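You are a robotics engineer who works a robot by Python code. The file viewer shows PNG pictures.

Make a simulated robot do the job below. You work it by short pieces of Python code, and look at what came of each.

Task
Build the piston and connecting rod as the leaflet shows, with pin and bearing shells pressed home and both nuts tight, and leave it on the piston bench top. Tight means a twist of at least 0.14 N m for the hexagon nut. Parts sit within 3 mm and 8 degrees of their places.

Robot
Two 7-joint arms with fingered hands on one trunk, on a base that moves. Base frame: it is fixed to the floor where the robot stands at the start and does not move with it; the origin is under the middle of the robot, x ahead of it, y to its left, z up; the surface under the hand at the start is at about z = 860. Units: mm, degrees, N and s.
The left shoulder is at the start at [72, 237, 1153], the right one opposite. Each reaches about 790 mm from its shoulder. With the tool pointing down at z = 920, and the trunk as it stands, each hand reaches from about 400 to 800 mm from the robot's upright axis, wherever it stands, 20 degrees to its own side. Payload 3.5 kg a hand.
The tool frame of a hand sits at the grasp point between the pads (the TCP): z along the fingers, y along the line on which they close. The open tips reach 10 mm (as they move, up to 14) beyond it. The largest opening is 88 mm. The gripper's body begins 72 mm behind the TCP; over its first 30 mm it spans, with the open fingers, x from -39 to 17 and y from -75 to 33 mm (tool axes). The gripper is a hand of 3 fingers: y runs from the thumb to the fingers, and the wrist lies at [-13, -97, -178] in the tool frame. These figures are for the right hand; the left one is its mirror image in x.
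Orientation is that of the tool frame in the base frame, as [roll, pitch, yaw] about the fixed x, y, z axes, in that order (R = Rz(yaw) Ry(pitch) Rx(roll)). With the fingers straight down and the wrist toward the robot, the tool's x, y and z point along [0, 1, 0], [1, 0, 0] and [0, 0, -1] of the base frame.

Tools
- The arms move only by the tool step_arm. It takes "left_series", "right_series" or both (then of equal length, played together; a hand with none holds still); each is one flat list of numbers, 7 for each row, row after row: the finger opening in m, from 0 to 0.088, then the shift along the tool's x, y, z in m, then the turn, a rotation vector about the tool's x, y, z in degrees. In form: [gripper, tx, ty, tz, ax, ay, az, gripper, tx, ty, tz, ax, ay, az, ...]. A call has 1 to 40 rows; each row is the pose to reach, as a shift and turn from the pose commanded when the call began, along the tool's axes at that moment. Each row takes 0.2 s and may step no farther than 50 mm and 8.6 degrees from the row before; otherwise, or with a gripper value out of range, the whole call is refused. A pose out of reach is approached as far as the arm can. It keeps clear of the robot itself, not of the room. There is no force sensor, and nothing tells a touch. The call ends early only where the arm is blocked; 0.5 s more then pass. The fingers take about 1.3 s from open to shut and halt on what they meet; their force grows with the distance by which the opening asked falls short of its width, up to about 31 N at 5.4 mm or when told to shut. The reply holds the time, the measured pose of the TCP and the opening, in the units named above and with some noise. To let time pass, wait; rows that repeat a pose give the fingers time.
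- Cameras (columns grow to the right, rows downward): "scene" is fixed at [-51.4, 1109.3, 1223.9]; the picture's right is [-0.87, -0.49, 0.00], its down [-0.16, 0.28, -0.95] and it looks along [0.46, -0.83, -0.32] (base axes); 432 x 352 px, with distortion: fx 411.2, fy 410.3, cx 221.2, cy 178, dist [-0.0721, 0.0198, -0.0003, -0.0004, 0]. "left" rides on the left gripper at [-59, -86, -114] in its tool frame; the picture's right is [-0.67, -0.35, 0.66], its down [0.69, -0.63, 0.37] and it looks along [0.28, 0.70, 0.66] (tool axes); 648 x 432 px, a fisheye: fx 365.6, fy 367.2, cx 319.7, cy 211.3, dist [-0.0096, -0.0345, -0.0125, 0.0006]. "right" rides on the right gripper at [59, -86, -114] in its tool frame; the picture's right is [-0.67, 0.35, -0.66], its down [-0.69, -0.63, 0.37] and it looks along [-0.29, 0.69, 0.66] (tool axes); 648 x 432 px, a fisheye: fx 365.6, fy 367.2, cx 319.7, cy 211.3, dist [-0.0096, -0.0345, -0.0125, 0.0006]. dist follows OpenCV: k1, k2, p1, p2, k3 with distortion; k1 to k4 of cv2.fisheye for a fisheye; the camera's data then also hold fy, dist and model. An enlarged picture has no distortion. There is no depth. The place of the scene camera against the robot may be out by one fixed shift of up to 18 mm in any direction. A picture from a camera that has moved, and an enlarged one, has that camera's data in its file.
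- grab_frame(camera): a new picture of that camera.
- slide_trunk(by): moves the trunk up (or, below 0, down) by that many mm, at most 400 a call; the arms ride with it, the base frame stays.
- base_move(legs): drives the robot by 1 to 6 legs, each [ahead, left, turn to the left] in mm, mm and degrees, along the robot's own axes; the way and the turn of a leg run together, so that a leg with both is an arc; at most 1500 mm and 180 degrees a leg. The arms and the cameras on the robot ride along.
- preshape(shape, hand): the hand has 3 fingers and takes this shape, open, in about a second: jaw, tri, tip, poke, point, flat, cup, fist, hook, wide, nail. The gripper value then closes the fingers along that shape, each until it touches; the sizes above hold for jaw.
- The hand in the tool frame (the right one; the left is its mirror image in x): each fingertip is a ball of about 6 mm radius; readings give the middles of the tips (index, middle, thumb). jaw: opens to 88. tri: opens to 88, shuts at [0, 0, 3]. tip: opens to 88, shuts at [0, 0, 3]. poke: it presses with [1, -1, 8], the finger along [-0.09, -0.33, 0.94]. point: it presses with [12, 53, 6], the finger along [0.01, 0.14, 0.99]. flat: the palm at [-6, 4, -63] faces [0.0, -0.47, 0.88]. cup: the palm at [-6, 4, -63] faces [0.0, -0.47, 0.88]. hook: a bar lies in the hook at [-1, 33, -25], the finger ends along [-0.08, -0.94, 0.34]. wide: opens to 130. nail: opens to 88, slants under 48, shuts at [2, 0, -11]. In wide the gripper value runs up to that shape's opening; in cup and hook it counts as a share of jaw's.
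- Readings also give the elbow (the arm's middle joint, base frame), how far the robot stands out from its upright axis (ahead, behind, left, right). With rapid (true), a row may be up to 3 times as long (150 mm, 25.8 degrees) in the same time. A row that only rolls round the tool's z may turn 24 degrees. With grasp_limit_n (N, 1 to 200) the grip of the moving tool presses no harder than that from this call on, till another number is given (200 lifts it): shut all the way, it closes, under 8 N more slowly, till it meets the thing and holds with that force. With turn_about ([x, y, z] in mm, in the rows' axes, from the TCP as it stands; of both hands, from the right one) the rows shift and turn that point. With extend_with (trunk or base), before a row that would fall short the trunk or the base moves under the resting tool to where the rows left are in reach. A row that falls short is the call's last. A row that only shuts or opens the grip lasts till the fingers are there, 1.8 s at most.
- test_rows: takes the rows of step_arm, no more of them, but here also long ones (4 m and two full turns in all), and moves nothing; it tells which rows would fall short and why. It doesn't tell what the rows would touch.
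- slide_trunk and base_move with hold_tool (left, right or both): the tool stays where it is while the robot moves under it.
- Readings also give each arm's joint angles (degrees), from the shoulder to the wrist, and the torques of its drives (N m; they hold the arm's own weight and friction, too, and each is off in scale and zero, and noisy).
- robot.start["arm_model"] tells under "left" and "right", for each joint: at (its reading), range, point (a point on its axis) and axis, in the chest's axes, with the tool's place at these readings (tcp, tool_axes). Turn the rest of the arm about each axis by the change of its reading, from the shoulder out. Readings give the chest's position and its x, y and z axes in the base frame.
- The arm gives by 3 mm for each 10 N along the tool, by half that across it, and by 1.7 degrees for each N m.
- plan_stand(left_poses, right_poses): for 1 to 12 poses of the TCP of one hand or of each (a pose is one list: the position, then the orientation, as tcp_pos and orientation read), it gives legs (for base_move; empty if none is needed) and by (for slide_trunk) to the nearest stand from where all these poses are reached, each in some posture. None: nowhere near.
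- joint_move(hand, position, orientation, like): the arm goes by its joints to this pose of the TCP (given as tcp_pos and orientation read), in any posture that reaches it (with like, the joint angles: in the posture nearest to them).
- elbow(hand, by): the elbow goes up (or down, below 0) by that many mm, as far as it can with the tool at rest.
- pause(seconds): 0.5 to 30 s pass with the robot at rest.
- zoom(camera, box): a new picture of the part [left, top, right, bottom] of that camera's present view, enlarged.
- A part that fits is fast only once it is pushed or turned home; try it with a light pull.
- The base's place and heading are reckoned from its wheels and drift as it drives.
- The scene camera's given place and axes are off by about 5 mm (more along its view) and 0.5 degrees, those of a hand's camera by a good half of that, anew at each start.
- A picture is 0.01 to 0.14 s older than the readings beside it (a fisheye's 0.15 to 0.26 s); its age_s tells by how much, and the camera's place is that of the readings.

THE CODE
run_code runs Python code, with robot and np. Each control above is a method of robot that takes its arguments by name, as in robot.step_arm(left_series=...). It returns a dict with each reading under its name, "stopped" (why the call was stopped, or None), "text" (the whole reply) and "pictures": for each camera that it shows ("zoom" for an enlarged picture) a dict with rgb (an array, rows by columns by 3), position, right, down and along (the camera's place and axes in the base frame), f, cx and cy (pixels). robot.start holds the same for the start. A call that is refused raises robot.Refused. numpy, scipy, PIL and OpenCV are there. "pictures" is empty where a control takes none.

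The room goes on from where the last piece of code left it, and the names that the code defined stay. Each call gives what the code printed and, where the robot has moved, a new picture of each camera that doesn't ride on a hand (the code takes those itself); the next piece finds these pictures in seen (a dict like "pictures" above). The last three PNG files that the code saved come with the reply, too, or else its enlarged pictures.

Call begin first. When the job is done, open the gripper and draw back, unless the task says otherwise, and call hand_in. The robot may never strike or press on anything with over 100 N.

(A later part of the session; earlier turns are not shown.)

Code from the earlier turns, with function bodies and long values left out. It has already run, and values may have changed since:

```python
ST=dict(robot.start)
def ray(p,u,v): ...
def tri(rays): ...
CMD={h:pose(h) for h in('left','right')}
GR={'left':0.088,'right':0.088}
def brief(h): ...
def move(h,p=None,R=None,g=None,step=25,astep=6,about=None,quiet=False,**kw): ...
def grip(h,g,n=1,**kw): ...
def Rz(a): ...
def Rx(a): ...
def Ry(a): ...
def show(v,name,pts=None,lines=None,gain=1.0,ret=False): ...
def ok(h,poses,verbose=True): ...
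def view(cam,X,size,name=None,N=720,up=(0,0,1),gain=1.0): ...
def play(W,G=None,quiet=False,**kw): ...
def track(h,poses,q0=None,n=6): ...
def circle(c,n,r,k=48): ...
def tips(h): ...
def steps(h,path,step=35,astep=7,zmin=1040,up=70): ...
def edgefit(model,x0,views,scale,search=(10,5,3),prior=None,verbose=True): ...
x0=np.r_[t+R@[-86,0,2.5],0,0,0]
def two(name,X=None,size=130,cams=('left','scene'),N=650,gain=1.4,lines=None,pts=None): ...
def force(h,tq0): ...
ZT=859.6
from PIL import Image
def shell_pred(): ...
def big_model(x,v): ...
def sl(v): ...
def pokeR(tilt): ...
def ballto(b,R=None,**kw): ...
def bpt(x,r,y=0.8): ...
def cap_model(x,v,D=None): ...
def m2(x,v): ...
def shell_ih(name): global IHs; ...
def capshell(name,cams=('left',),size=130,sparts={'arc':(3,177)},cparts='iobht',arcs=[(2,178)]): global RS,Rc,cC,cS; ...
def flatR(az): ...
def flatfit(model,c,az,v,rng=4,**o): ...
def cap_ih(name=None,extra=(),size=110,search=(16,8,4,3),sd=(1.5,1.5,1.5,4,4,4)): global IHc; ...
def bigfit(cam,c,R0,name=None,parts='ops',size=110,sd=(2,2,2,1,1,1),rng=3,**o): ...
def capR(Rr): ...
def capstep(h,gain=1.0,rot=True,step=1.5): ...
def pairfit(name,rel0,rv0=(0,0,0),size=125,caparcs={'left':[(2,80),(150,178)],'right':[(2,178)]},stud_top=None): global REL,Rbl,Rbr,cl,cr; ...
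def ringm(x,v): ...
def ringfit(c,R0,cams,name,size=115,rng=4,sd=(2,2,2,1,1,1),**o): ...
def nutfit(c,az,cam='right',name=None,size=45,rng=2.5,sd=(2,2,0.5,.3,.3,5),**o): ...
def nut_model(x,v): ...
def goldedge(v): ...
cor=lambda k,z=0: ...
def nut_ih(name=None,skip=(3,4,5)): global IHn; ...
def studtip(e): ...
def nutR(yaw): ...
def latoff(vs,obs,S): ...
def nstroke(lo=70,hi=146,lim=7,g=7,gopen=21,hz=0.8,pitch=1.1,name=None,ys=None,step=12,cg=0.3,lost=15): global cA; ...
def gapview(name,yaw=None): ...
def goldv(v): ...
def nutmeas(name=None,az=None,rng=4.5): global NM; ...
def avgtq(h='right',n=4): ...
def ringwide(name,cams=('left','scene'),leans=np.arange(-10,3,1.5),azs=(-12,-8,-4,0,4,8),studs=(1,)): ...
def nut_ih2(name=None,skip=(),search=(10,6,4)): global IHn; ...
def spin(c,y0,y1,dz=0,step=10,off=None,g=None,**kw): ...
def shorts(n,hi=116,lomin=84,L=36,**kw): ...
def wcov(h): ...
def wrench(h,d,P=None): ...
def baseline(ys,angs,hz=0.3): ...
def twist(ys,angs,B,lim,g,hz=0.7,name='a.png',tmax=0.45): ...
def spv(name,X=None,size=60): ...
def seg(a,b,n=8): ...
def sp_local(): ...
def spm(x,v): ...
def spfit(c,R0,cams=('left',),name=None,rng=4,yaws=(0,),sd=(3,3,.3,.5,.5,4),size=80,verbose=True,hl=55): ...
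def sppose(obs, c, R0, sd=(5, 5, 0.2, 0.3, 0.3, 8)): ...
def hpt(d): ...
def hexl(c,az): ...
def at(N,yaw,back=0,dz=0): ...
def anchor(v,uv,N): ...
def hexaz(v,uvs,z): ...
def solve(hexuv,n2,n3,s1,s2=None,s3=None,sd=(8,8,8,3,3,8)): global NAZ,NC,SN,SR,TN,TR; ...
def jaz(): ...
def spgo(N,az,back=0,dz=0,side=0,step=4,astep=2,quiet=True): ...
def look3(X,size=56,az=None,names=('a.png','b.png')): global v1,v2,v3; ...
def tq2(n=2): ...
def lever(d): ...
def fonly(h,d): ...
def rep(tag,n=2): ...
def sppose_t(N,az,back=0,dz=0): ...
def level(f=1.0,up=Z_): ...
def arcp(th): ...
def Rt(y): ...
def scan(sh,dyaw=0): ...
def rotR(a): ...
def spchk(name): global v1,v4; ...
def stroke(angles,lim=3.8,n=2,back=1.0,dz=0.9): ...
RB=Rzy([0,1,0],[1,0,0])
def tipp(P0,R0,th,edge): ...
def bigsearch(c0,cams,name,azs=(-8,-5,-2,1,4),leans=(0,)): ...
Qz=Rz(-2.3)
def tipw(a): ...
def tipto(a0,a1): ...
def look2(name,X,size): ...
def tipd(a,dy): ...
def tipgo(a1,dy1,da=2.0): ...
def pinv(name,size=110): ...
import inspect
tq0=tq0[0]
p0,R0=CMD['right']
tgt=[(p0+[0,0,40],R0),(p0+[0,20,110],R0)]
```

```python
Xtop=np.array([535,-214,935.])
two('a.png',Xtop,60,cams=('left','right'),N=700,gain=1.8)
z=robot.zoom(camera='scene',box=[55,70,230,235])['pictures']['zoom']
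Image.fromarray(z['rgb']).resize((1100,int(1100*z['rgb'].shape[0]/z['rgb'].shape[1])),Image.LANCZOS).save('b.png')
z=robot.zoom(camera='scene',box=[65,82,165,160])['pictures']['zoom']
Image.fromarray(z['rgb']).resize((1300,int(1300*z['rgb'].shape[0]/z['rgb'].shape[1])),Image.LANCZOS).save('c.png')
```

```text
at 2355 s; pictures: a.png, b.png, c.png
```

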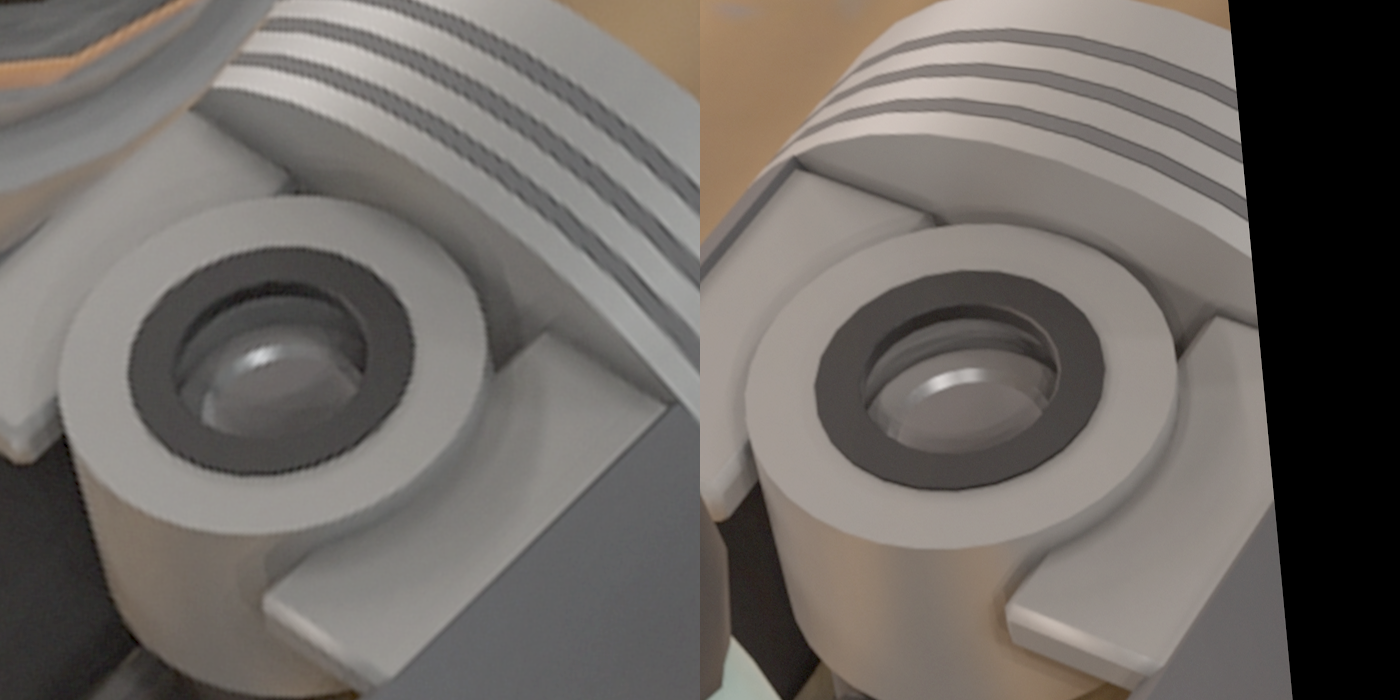

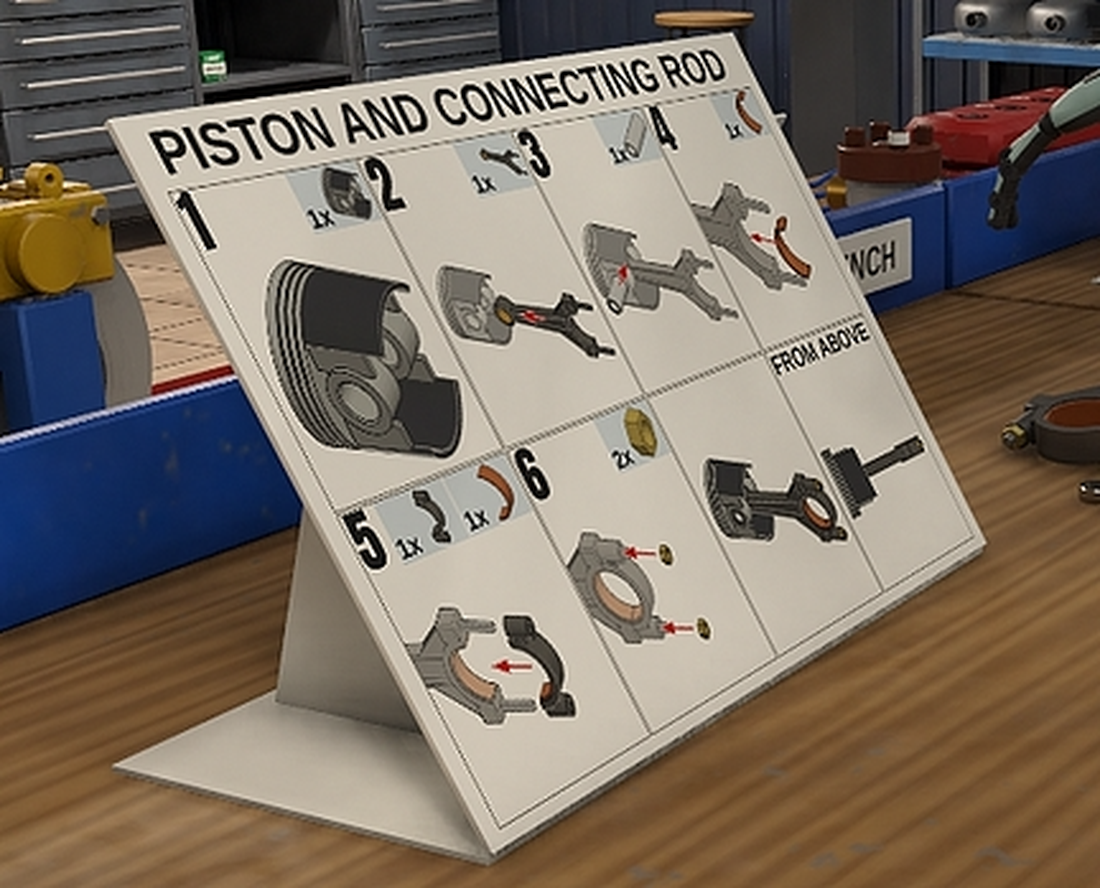

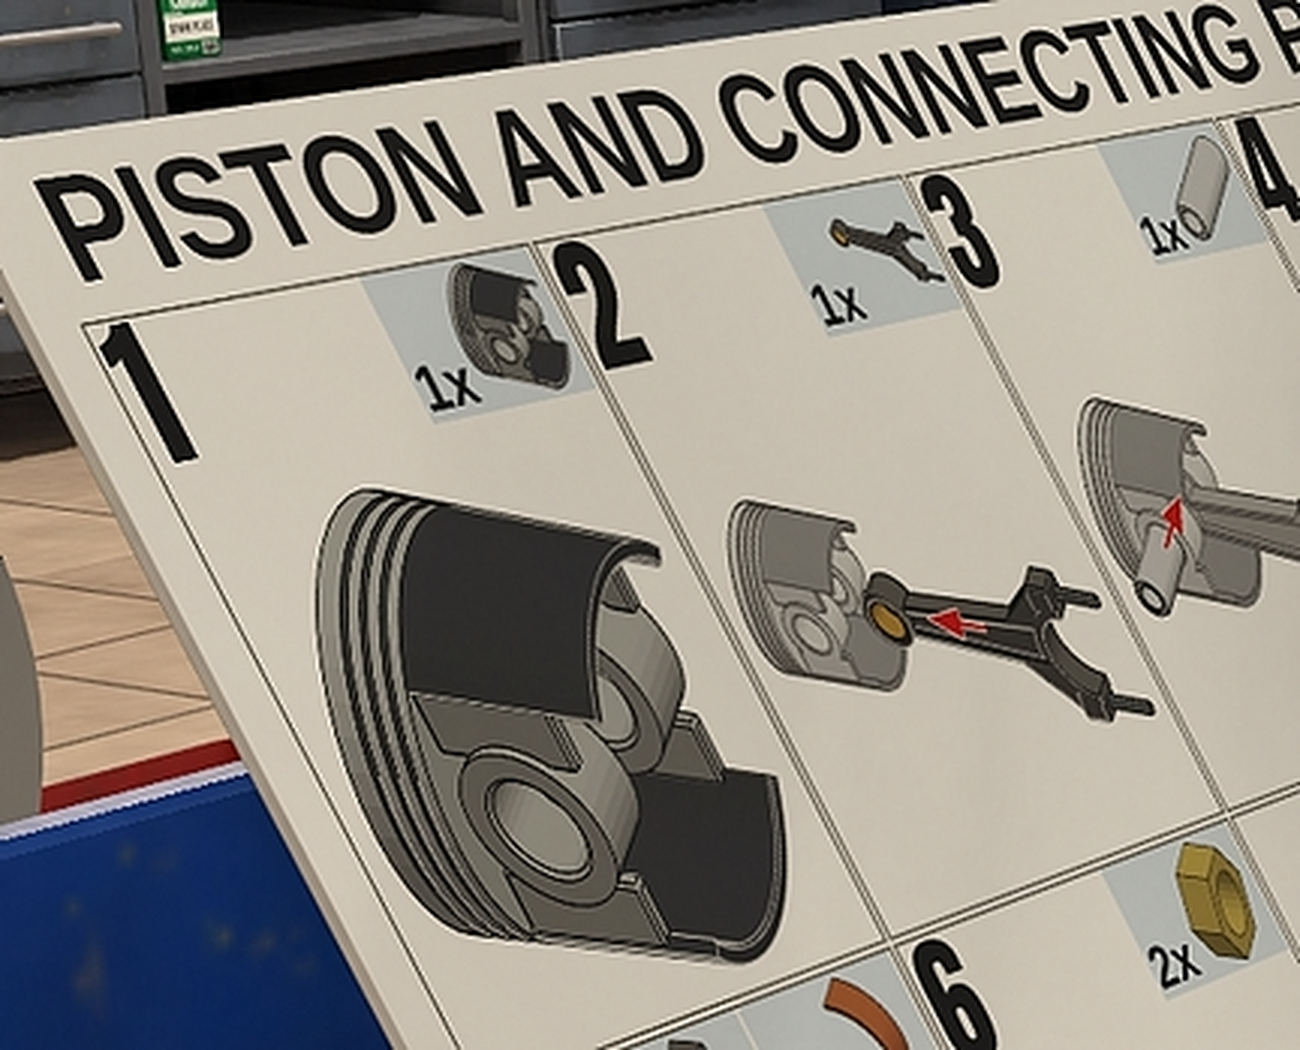

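```python
Xb=np.array([543,-66,885.])
vA=two('a.png',Xb,130,cams=('left','right'),N=700,gain=1.6)
vS=view('scene',Xb,130,None,N=700); show(vS,'b.png',gain=1.6)
```

```text
at 2355 s; pictures: a.png, b.png
```

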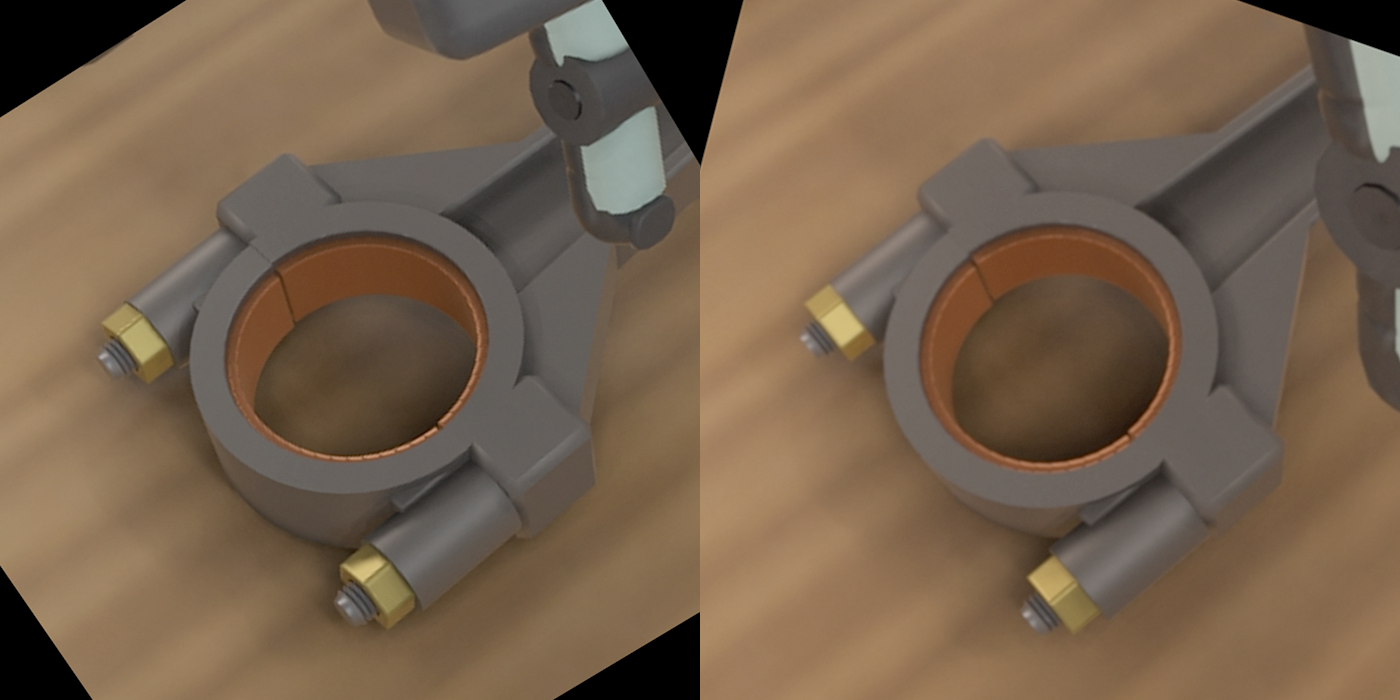

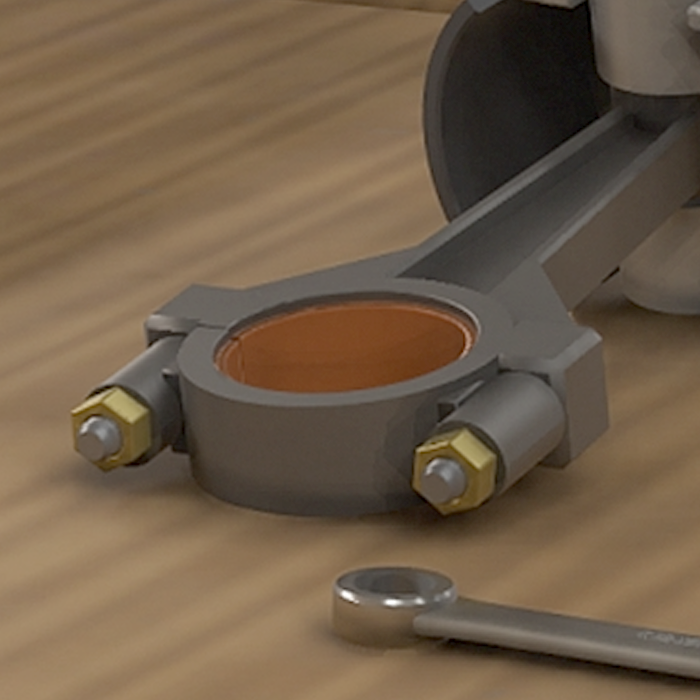

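```python
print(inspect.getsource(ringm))
def lyR(yaw,pit,rol): return Rz(yaw)@Rx(pit)@Ry(rol)   # cols: side(+X), along rod to cap(+Y), pin axis(up)
def lym(x,v):
    c=x[:3];R=lyR(*x[3:6]);s,u,w=R.T;hw=10.5
    L=[circle(c+w*hw,w,x[6]),circle(c+w*hw,w,x[7])]
    return L
def blocks(x):
    c=x[:3];R=lyR(*x[3:6]);s,u,w=R.T;L=[]
    for sg in (-1,1):
        L.append(np.array([c+s*sg*45+u*a+w*b for a,b in [(0,10.5),(-18,10.5),(-18,-10.5),(0,-10.5),(0,10.5)]]))
    return L
X0,_=tri([ray(vA[0],(357,347)),ray(vA[1],(1050-700,349)),ray(vS,(346,341))]);print(X0,_)
x0=np.r_[X0-[0,1.5,10.4],-2.3,-8,0,31.5,25]
xl=edgefit(lym,x0,[vA[0],vA[1],vS],[3,3,3,0.01,4,3,1.5,1.5],search=(10,6,3))
Image.fromarray(np.hstack([show(v,None,lines=[(l,0) for l in lym(xl,v)]+[(l,1) for l in blocks(xl)],gain=1.6,ret=True) for v in vA])).save('a.png')
show(vS,'b.png',lines=[(l,0) for l in lym(xl,vS)]+[(l,1) for l in blocks(xl)],gain=1.6)
```

```text
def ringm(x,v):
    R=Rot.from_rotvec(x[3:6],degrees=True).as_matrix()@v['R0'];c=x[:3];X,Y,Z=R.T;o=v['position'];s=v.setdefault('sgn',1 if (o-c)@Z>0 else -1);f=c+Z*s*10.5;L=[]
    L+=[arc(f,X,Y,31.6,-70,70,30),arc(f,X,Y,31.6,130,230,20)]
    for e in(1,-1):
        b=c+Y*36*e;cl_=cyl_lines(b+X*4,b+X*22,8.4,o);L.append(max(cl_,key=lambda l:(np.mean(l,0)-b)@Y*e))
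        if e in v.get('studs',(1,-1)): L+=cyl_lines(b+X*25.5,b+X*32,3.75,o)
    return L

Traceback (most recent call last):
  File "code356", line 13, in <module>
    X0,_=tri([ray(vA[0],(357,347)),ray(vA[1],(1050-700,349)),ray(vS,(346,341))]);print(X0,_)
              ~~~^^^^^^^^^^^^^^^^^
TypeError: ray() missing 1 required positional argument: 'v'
at 2355 s; pictures: none, as the robot has not moved
```

```python
X0,_=tri([ray(vA[0],357,347),ray(vA[1],1050-700,349),ray(vS,346,341)]);print(X0,_)
x0=np.r_[X0-[0,1.5,10.4],-2.3,-8,0,31.5,25]
xl=edgefit(lym,x0,[vA[0],vA[1],vS],[3,3,3,0.01,4,3,1.5,1.5],search=(10,6,3))
Image.fromarray(np.hstack([show(v,None,lines=[(l,0) for l in lym(xl,v)]+[(l,1) for l in blocks(xl)],gain=1.6,ret=True) for v in vA])).save('a.png')
show(vS,'b.png',lines=[(l,0) for l in lym(xl,vS)]+[(l,1) for l in blocks(xl)],gain=1.6)
vT=[view(c,Xtop,70,None,N=700) for c in ('left','right','scene')]
Image.fromarray(np.hstack([show(v,None,gain=1.6,ret=True) for v in vT])).save('c.png')
```

```text
[542.64 -66.07 886.4 ] [1.111134354447579, 0.36885092459846125, 1.033812260476599]
fit [543.56 -67.9  876.12  -2.3   -9.22   1.46  31.29  24.58] inl 0.82
at 2355 s; pictures: a.png, b.png
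```

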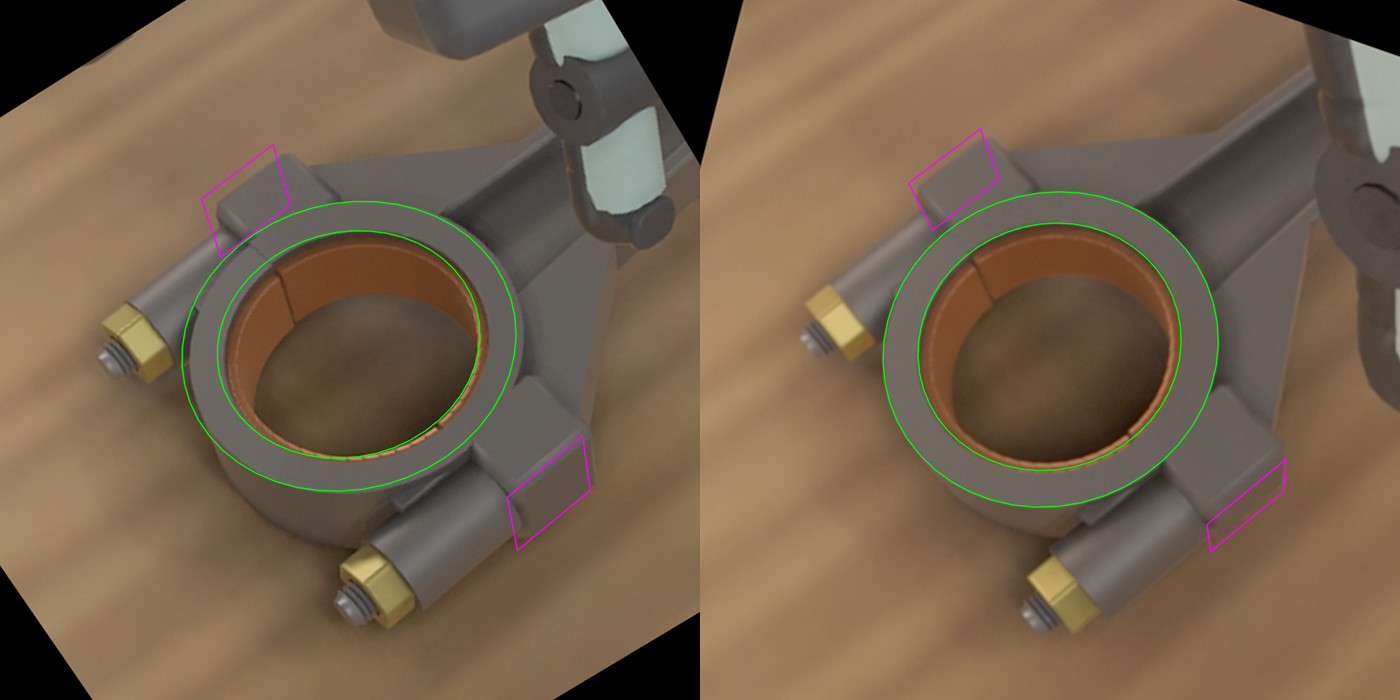

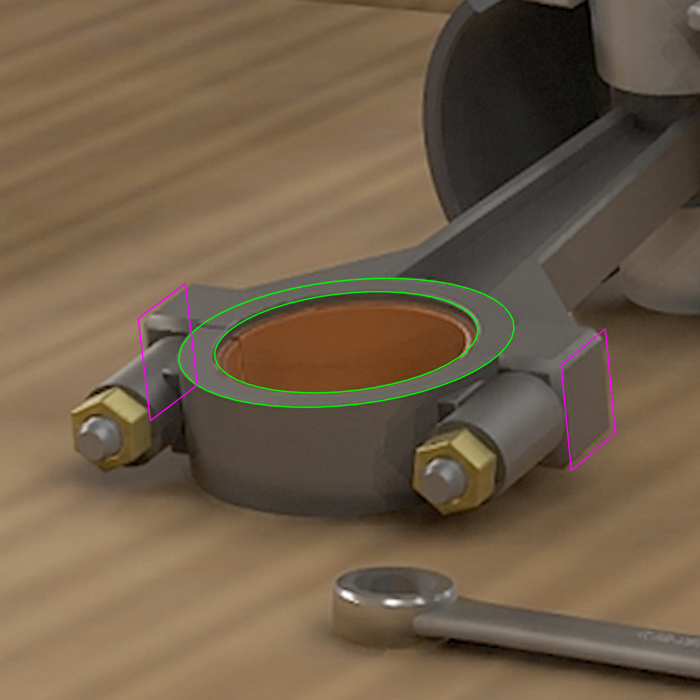

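```python
Image.fromarray(np.hstack([show(v,None,gain=1.6,ret=True) for v in vT])).resize((1500,500)).save('c.png')
RBs=RB if isinstance(RB,np.ndarray) else None
print(RB)
Ca=np.array([543.2,-68,876.]);th0=99.2
def uu(t): t=np.radians(t);return np.array([0,np.sin(t),np.cos(t)])
def nn(t): t=np.radians(t);return np.array([0,-np.cos(t),np.sin(t)])
def pinc(t):
    tp=t+2.5*np.clip((t-10)/20,0,1)
    return (np.array([0,22,0])+18*uu(tp)+44*nn(tp)) if tp>90 else 40*uu(tp)+44*nn(tp)
LG=140.0
E2=Ca-Qz@(pinc(th0)+149.5*uu(th0));print('E2',E2);E2[2]=ZT
def upw(t,dy):
    # TCP: 4 mm toward the robot of the rod's middle (the wide grip is off centre), at the blocks' mid depth
    p=E2+Qz@(pinc(t)+LG*uu(t)+np.array([-4.5,dy,0])+0.5*nn(t))
    return p,Qz@Rx(-t)@RB
print(upw(th0,0),CMD['right'])
def dyf(t): return 2.0*(th0-max(t,27))
path=[upw(t,dyf(t)) for t in np.r_[th0,np.arange(96,-1,-6)]]
pre=[(path[0][0]+[0,5,60],path[0][1])]
print(ok('right',pre+path))
for p,R in path: print(p)
print(track('right',pre+path))
```

```text
[[0. 1. 0.]
 [0. 0. 1.]
 [1. 0. 0.]]
E2 [ 535.33 -263.97  860.47]
(array([538.33, -77.11, 877.15]), array([[ 0.04,  1.  , -0.01],
       [ 0.99, -0.04, -0.16],
       [-0.16,  0.  , -0.99]])) (array([537.57, -57.33, 995.44]), array([[ 0.04,  1.  ,  0.  ],
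       [ 1.  , -0.04,  0.01],
       [ 0.01,  0.  , -1.  ]]))
True
[538.33 -77.11 877.15]
[538.54 -71.95 886.32]
[538.87 -63.65 903.27]
[539.13 -57.13 921.09]
[539.32 -52.53 939.2 ]
[539.43 -49.78 956.43]
[539.47 -48.78 972.6 ]
[539.44 -49.4  987.53]
[ 539.36  -51.52 1001.06]
[ 539.22  -54.97 1013.04]
[ 539.03  -59.59 1023.34]
[ 538.81  -65.2  1031.85]
[ 538.55  -71.59 1038.47]
[ 538.    -85.3  1042.84]
[ 537.2  -105.31 1045.05]
[ 536.39 -125.39 1045.07]
[ 535.61 -144.92 1043.27]
[ 534.84 -163.97 1039.6 ]
   right [538. -72. 937.] [ 79.   7. -84.  61.  67. -88. 106.] 0.0 elbow [ 323. -300. 1197.] wrist [ 442.  -52. 1115.]
   right [538. -77. 877.] [ 68.   1. -76.  51.  51. -84.  99.] 0.0 elbow [ 297. -289. 1142.] wrist [ 442.  -57. 1055.]
   right [539. -72. 886.] [ 66.   3. -72.  54.  49. -84.  99.] 0.0 elbow [ 297. -299. 1137.] wrist [ 442.  -62. 1065.]
   right [539. -64. 903.] [ 64.   6. -68.  60.  48. -83. 100.] 0.0 elbow [ 299. -316. 1133.] wrist [ 442.  -72. 1081.]
   right [539. -57. 921.] [ 63.   8. -65.  66.  47. -82. 100.] 0.0 elbow [ 299. -332. 1130.] wrist [ 441.  -84. 1097.]
   right [539. -53. 939.] [ 61.  11. -61.  71.  47. -80. 100.] 0.0 elbow [ 298. -347. 1124.] wrist [ 441.  -98. 1111.]
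   right [539. -50. 956.] [ 58.  12. -57.  75.  46. -78. 100.] 0.0 elbow [ 294. -360. 1118.] wrist [ 440. -113. 1122.]
   right [539. -49. 973.] [ 56.  14. -53.  79.  46. -75.  99.] 0.0 elbow [ 289. -373. 1110.] wrist [ 439. -129. 1130.]
   right [539. -49. 988.] [ 54.  15. -50.  82.  45. -71.  98.] 0.0 elbow [ 283. -384. 1102.] wrist [ 439. -145. 1135.]
   right [ 539.  -52. 1001.] [ 51.  17. -47.  85.  45. -67.  96.] 0.0 elbow [ 275. -395. 1093.] wrist [ 438. -162. 1138.]
   right [ 539.  -55. 1013.] [ 48.  18. -44.  87.  45. -63.  95.] 0.0 elbow [ 267. -405. 1085.] wrist [ 437. -179. 1137.]
   right [ 539.  -60. 1023.] [ 46.  19. -42.  89.  46. -58.  93.] 0.0 elbow [ 259. -415. 1077.] wrist [ 437. -196. 1133.]
   right [ 539.  -65. 1032.] [ 43.  20. -40.  90.  47. -52.  91.] 0.0 elbow [ 250. -424. 1069.] wrist [ 436. -213. 1126.]
   right [ 539.  -72. 1038.] [ 41.  21. -39.  91.  48. -45.  88.] 0.0 elbow [ 241. -432. 1063.] wrist [ 435. -228. 1117.]
   right [ 538.  -85. 1043.] [ 38.  23. -38.  91.  52. -38.  84.] 0.0 elbow [ 230. -446. 1058.] wrist [ 434. -249. 1104.]
   right [ 537. -105. 1045.] [ 36.  27. -38.  91.  58. -29.  78.] 0.001 elbow [ 221. -466. 1058.] wrist [ 433. -274. 1088.]
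   right [ 536. -125. 1045.] [ 36.  32. -42.  91.  68. -17.  70.] 0.0 elbow [ 218. -489. 1067.] wrist [ 432. -298. 1070.]
   right [ 536. -145. 1043.] [ 47.  43. -64.  89.  76.  10.  67.] 0.0 elbow [ 246. -524. 1126.] wrist [ 432. -319. 1049.]
   right [ 535. -164. 1040.] [ 51.  46. -74.  86.  65.  25.  78.] 0.0 elbow [ 252. -531. 1142.] wrist [ 431. -338. 1027.]
[ 50.9   45.9  -73.76  86.35  65.03  24.75  78.36]
at 2355 s; pictures: scene, c.png
```

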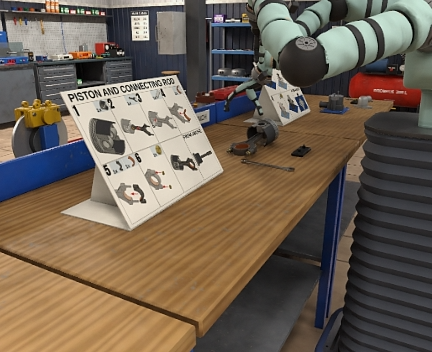

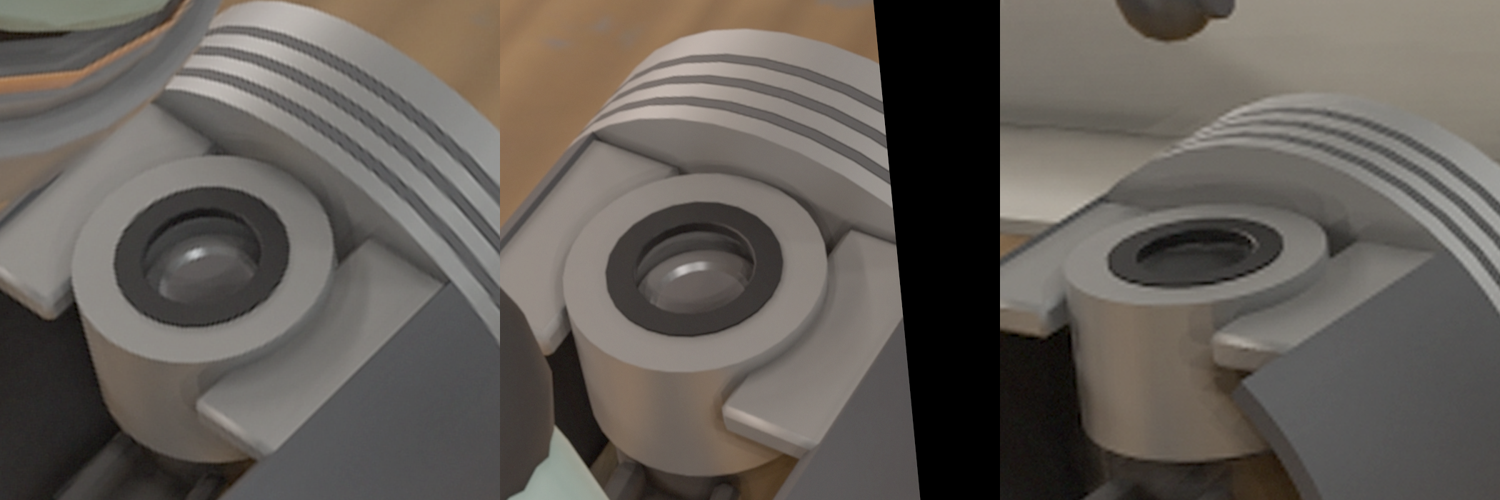

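```python
grip('right',106,2)
g0=upw(th0,0)
tgt=[(g0[0]+g0[1][:,2]*-50,g0[1]),(g0[0]+g0[1][:,2]*-20,g0[1]),g0]
if ok('right',tgt):
    steps('right',tgt[:2],step=20,zmin=0)
    move('right',*g0,step=7)
print(tips('right'))
two('a.png',np.array([543,-75,880.]),140,cams=('left','scene'),N=700,gain=1.6)
```

```text
right: [540.0, -57.4, 996.2] [179.9, -0.3, 87.6] open 105.7 q [104.4, 11.8, -112.2, 72.6, 86.6, -62.5, 117.4] err (array([ 2.4, -0.1,  0.8]), array([-0. , -0.1, -0.1]))
right: [540.6, -71.2, 927.0] [179.6, 9.3, 87.4] open 105.7 q [96.3, 2.4, -115.9, 59.4, 86.7, -67.0, 112.7] (array([ 1.9, -2.1,  0.5]), array([-0.1, -0.4, -0.2])) [322.5, -260.9, 1265.4]
right: [539.3, -75.5, 898.7] [179.8, 9.4, 87.4] open 105.7 q [92.2, 0.6, -117.1, 55.6, 83.9, -65.2, 112.2] (array([ 0.8, -1.6,  1.8]), array([-0.2, -0.2, -0.3])) [321.5, -254.5, 1244.5]
right: [539.3, -78.8, 879.5] [179.8, 9.4, 87.4] open 105.7 q [89.3, -0.8, -117.8, 52.4, 82.1, -63.7, 111.4] err (array([ 1. , -1.7,  2.4]), array([-0.2, -0.2, -0.3]))
[[597.19 -75.7  882.2 ]
 [598.27 -89.31 883.64]
 [480.37 -75.54 883.05]]
at 2359 s; pictures: scene, a.png
```

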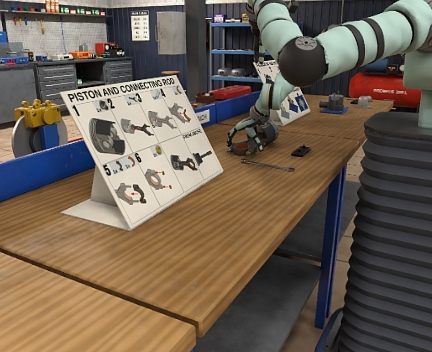

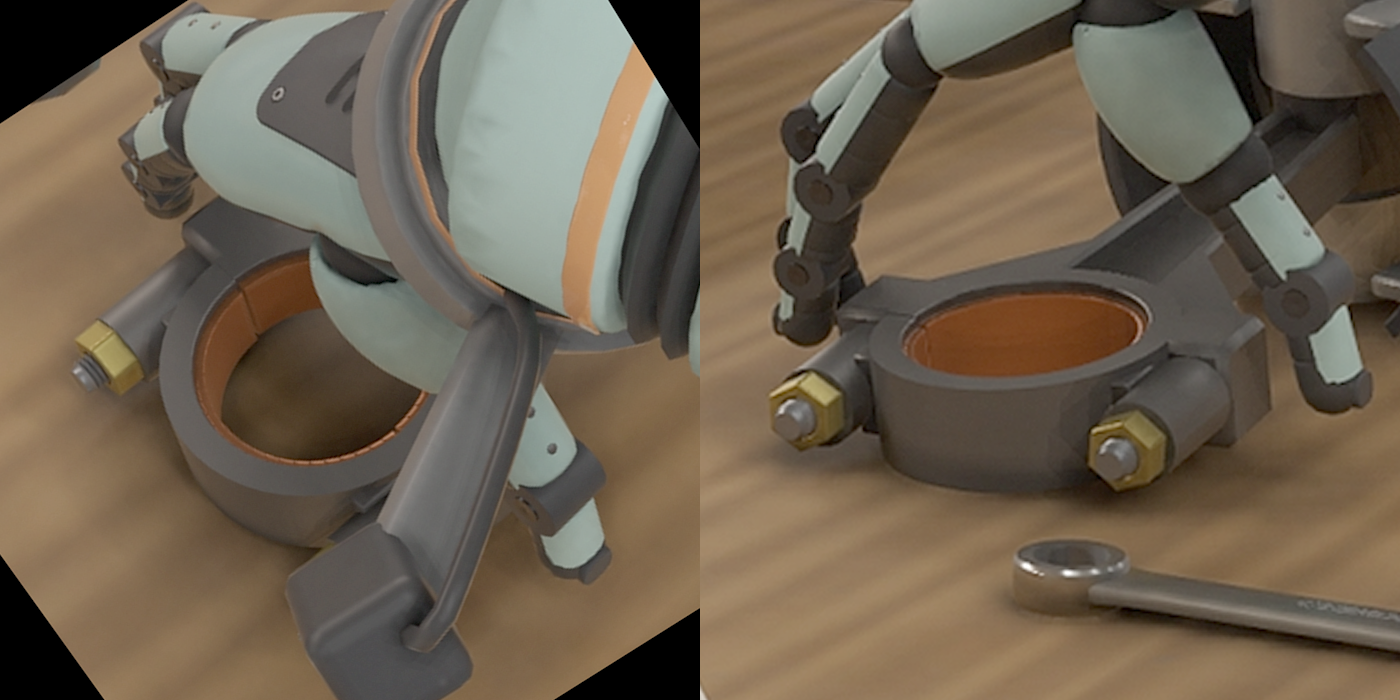

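```python
DEP=-2.5
def upw(t,dy):
    p=E2+Qz@(pinc(t)+(LG+0.5)*uu(t)+np.array([-4.5,dy,0])+DEP*nn(t))
    return p,Qz@Rx(-t)@RB
g0=upw(th0,0)
move('right',*g0,step=3)
grip('right',94,2)
print(tips('right'))
grip('right',70,4,grasp_limit_n=28)
print(tips('right'))
two('a.png',np.array([543,-75,880.]),140,cams=('left','scene'),N=700,gain=1.6)
```

```text
right: [539.1, -77.8, 875.2] [179.6, 9.3, 87.6] open 105.7 q [88.7, -1.2, -117.9, 51.5, 81.8, -63.5, 111.1] err (array([ 0.8, -0.7,  1.1]), array([-0.1, -0.4, -0. ]))
right: [540.6, -78.3, 876.1] [179.5, 9.3, 87.6] open 92.6 q [88.9, -1.1, -117.9, 51.6, 81.7, -63.5, 111.2] err (array([ 2.3, -1.2,  2. ]), array([-0.1, -0.5, -0. ]))
[[592.67 -75.71 874.26]
 [590.99 -89.98 874.06]
 [492.52 -77.02 874.68]]
right: [540.0, -77.8, 877.4] [179.6, 9.3, 87.5] open 83.4 q [89.0, -1.0, -117.8, 51.8, 81.8, -63.5, 111.2] err (array([ 1.7, -0.7,  3.3]), array([-0.1, -0.4, -0.1]))
[[589.93 -76.08 875.8 ]
 [590.36 -89.58 875.27]
 [492.75 -75.95 875.48]]
at 2363 s; pictures: scene, a.png
```

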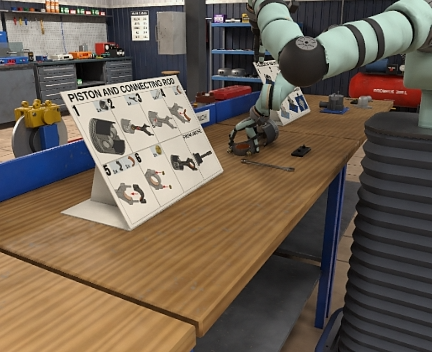

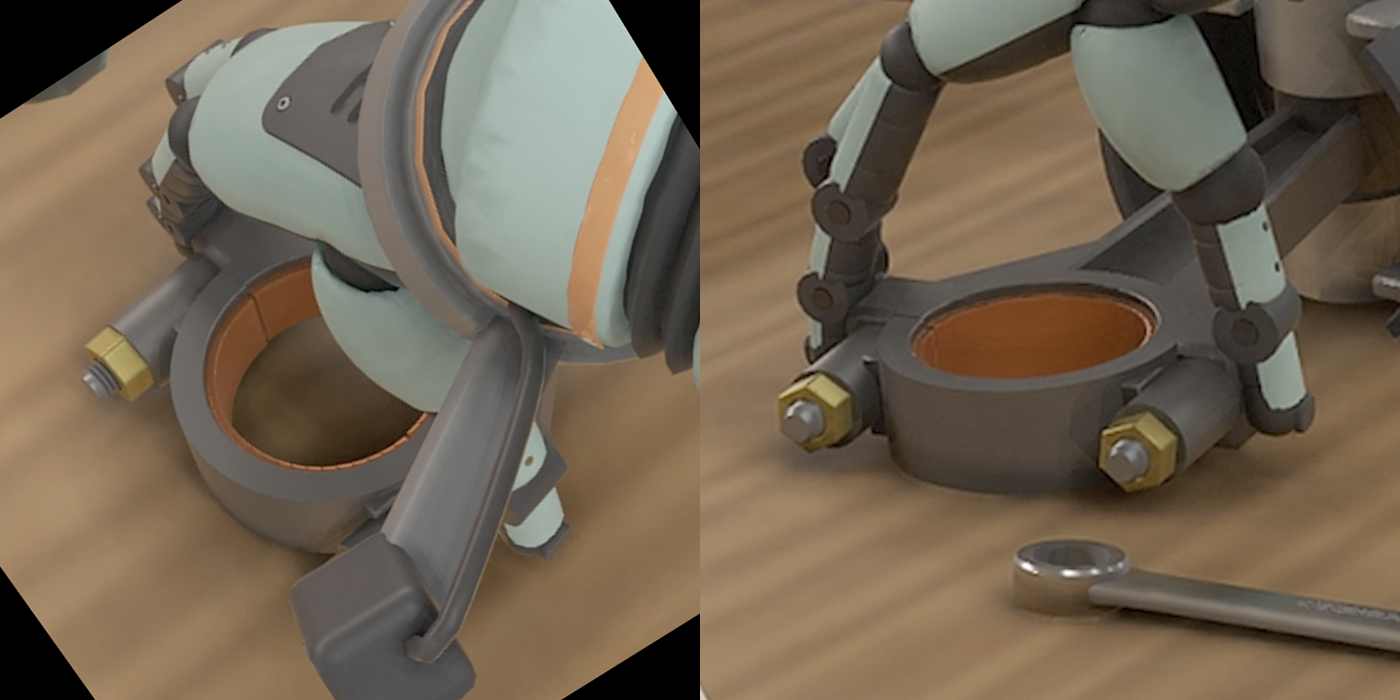

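```python
US=[th0,0.0]
def upgo(t1,dyfun,da=3.0):
    n=int(np.ceil(abs(t1-US[0])/da));ts=[US[0]+(t1-US[0])*k/n for k in range(1,n+1)]
    W=[upw(t,dyfun(t)) for t in ts]
    if not ok('right',W): return None
    r=play({'right':W},{'right':[GR['right']]*len(W)});US[:]=[t1,dyfun(t1)];return r
def pinX(): 
    return E2+Qz@(pinc(US[0])+np.array([0,US[1],0])-25*nn(US[0]))
tq0=np.array(ST['right_joint torques'])
r=upgo(80,dyf)
v1=view('scene',pinX(),110,None,N=700)
print(force('right',tq0),tips('right'))
v2=view('scene',CMD['right'][0],150,None,N=700)
Image.fromarray(np.hstack([show(v,None,gain=1.6,ret=True) for v in (v1,v2)])).save('a.png')
```

```text
right: [541.3, -53.8, 931.4] [179.9, -9.8, 87.5] open 84.1 q [94.6, 11.5, -113.2, 70.2, 69.5, -51.6, 125.7] err (array([ 2., -1.,  1.]), array([-0.2, -0.1, -0.2]))
[-1.85  0.16 16.63] [[591.24 -51.73 930.9 ]
 [590.87 -64.97 926.48]
 [494.06 -51.35 929.76]]
at 2365 s; pictures: scene, a.png
```

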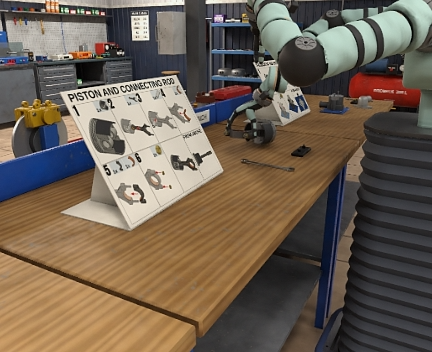

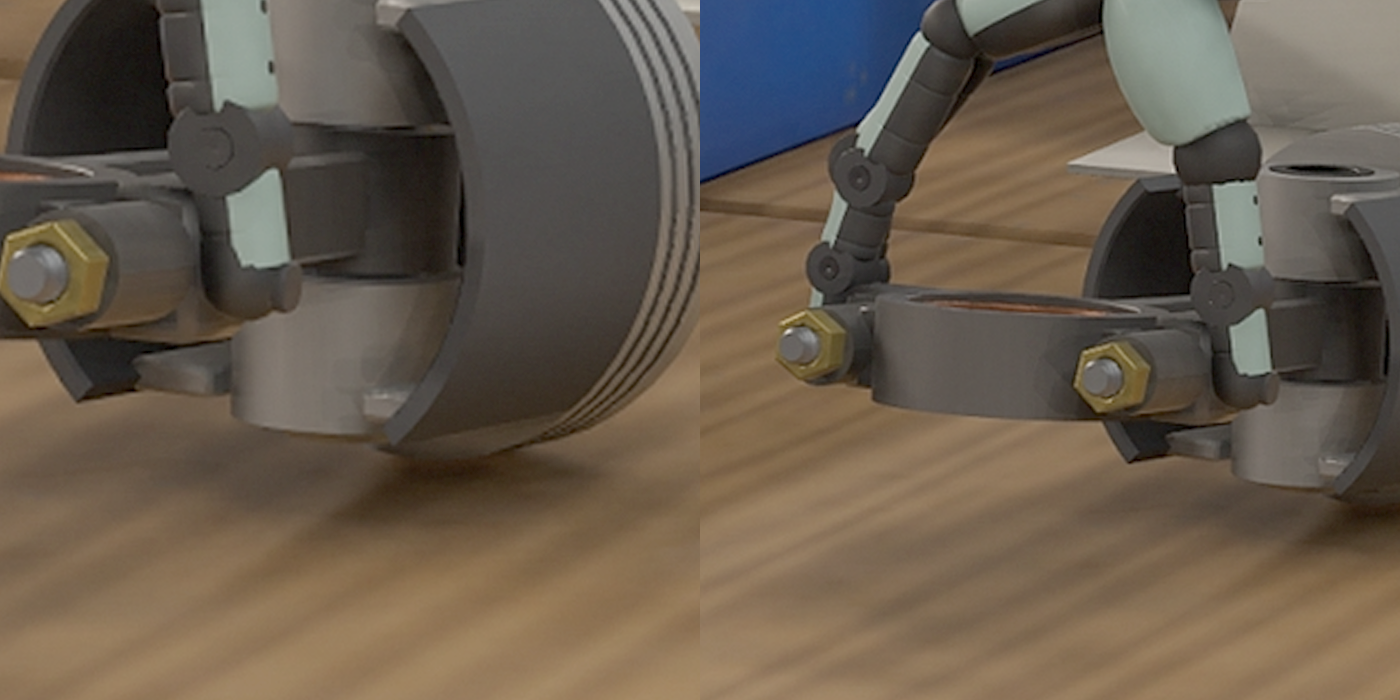

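```python
r=upgo(0,dyf)
v1=view('scene',E2+Qz@np.array([0,US[1]-44,100]),260,None,N=700)
v2=view('left',E2+Qz@np.array([0,US[1]-44,100]),260,None,N=700)
Image.fromarray(np.hstack([show(v,None,gain=1.6,ret=True) for v in (v1,v2)])).save('a.png')
two('b.png',E2+Qz@np.array([0,US[1]-10,40]),120,cams=('left','scene'),N=700,gain=1.6)
print(tips('right'))
```

```text
right: [534.4, -161.1, 1041.7] [98.0, -89.6, 170.0] open 76.1 q [35.7, 37.8, -48.2, 86.9, -3.1, 10.6, 137.3] err (array([-0.6, -0.1,  1.6]), array([-0.1, -0.4,  0.3]))
[[ 578.45 -159.93 1044.9 ]
 [ 578.59 -158.55 1031.4 ]
 [ 487.8  -157.47 1040.78]]
at 2371 s; pictures: scene, a.png, b.png
```

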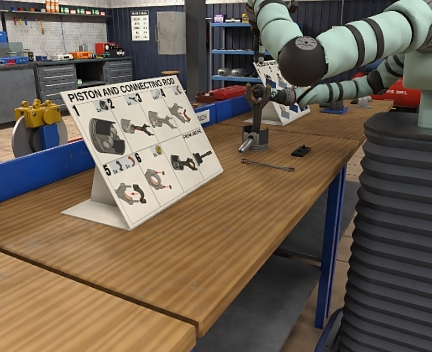

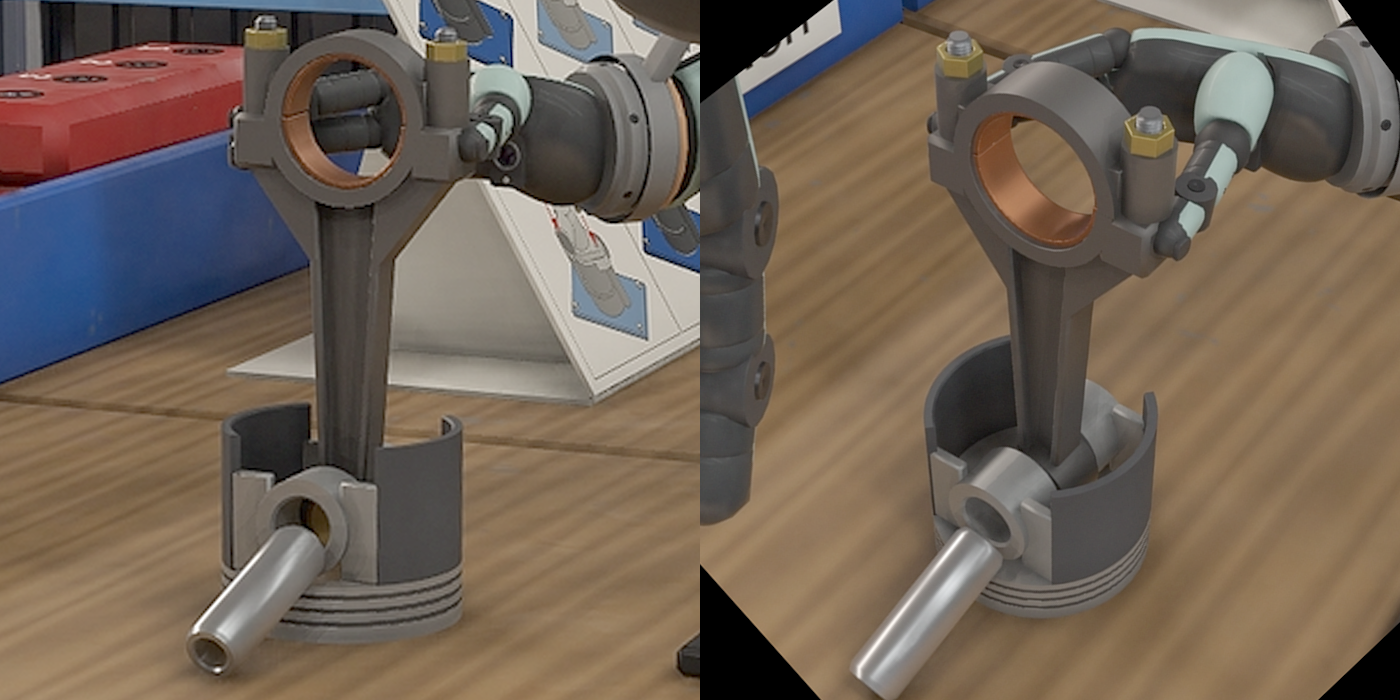

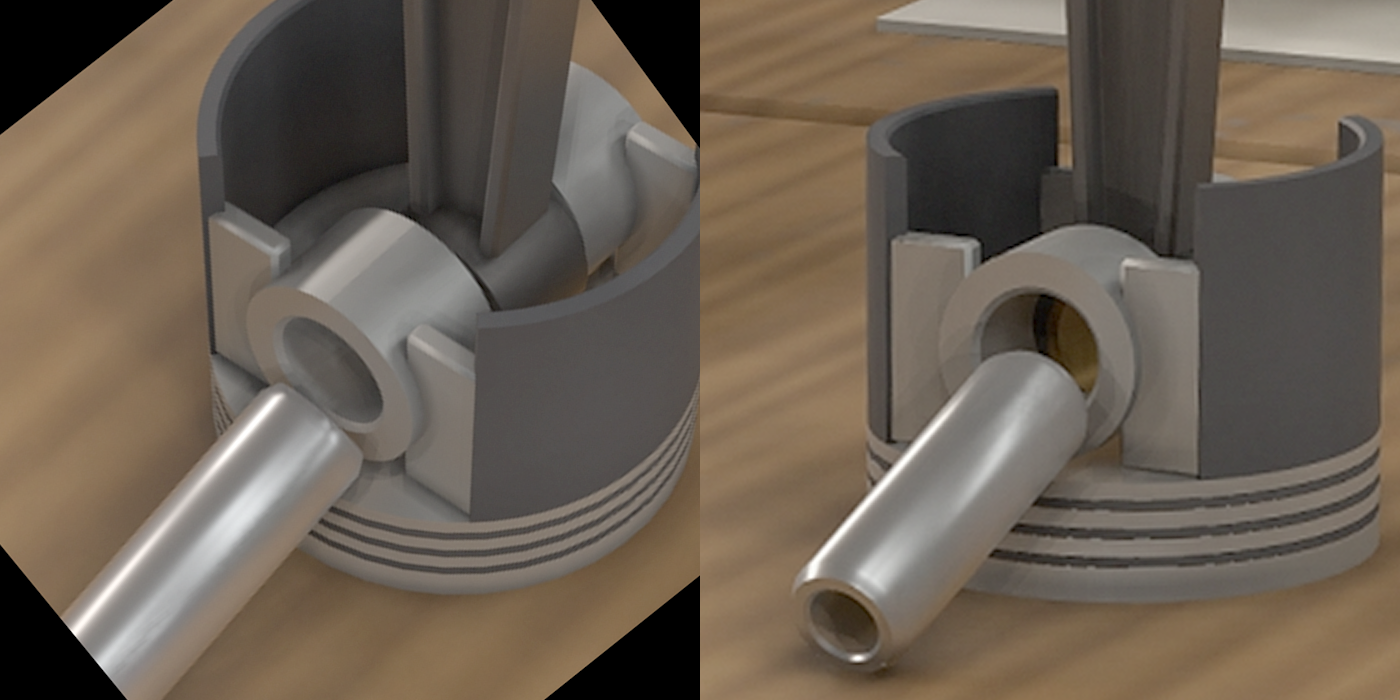

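```python
Xg=np.array([533,-152,1045.])
vG=[view(c,Xg,140,None,N=700) for c in ('left','right','scene')]
Image.fromarray(np.hstack([show(v,None,gain=1.6,ret=True) for v in vG[:2]])).save('a.png')
show(vG[2],'b.png',gain=1.6)
print(brief('right'),tips('right'))
```

```text
right: [534.4, -161.1, 1041.7] [98.0, -89.6, 170.0] open 76.1 q [35.7, 37.8, -48.2, 86.9, -3.1, 10.6, 137.3] [[ 578.45 -159.93 1044.9 ]
 [ 578.59 -158.55 1031.4 ]
 [ 487.8  -157.47 1040.78]]
at 2371 s; pictures: a.png, b.png
```

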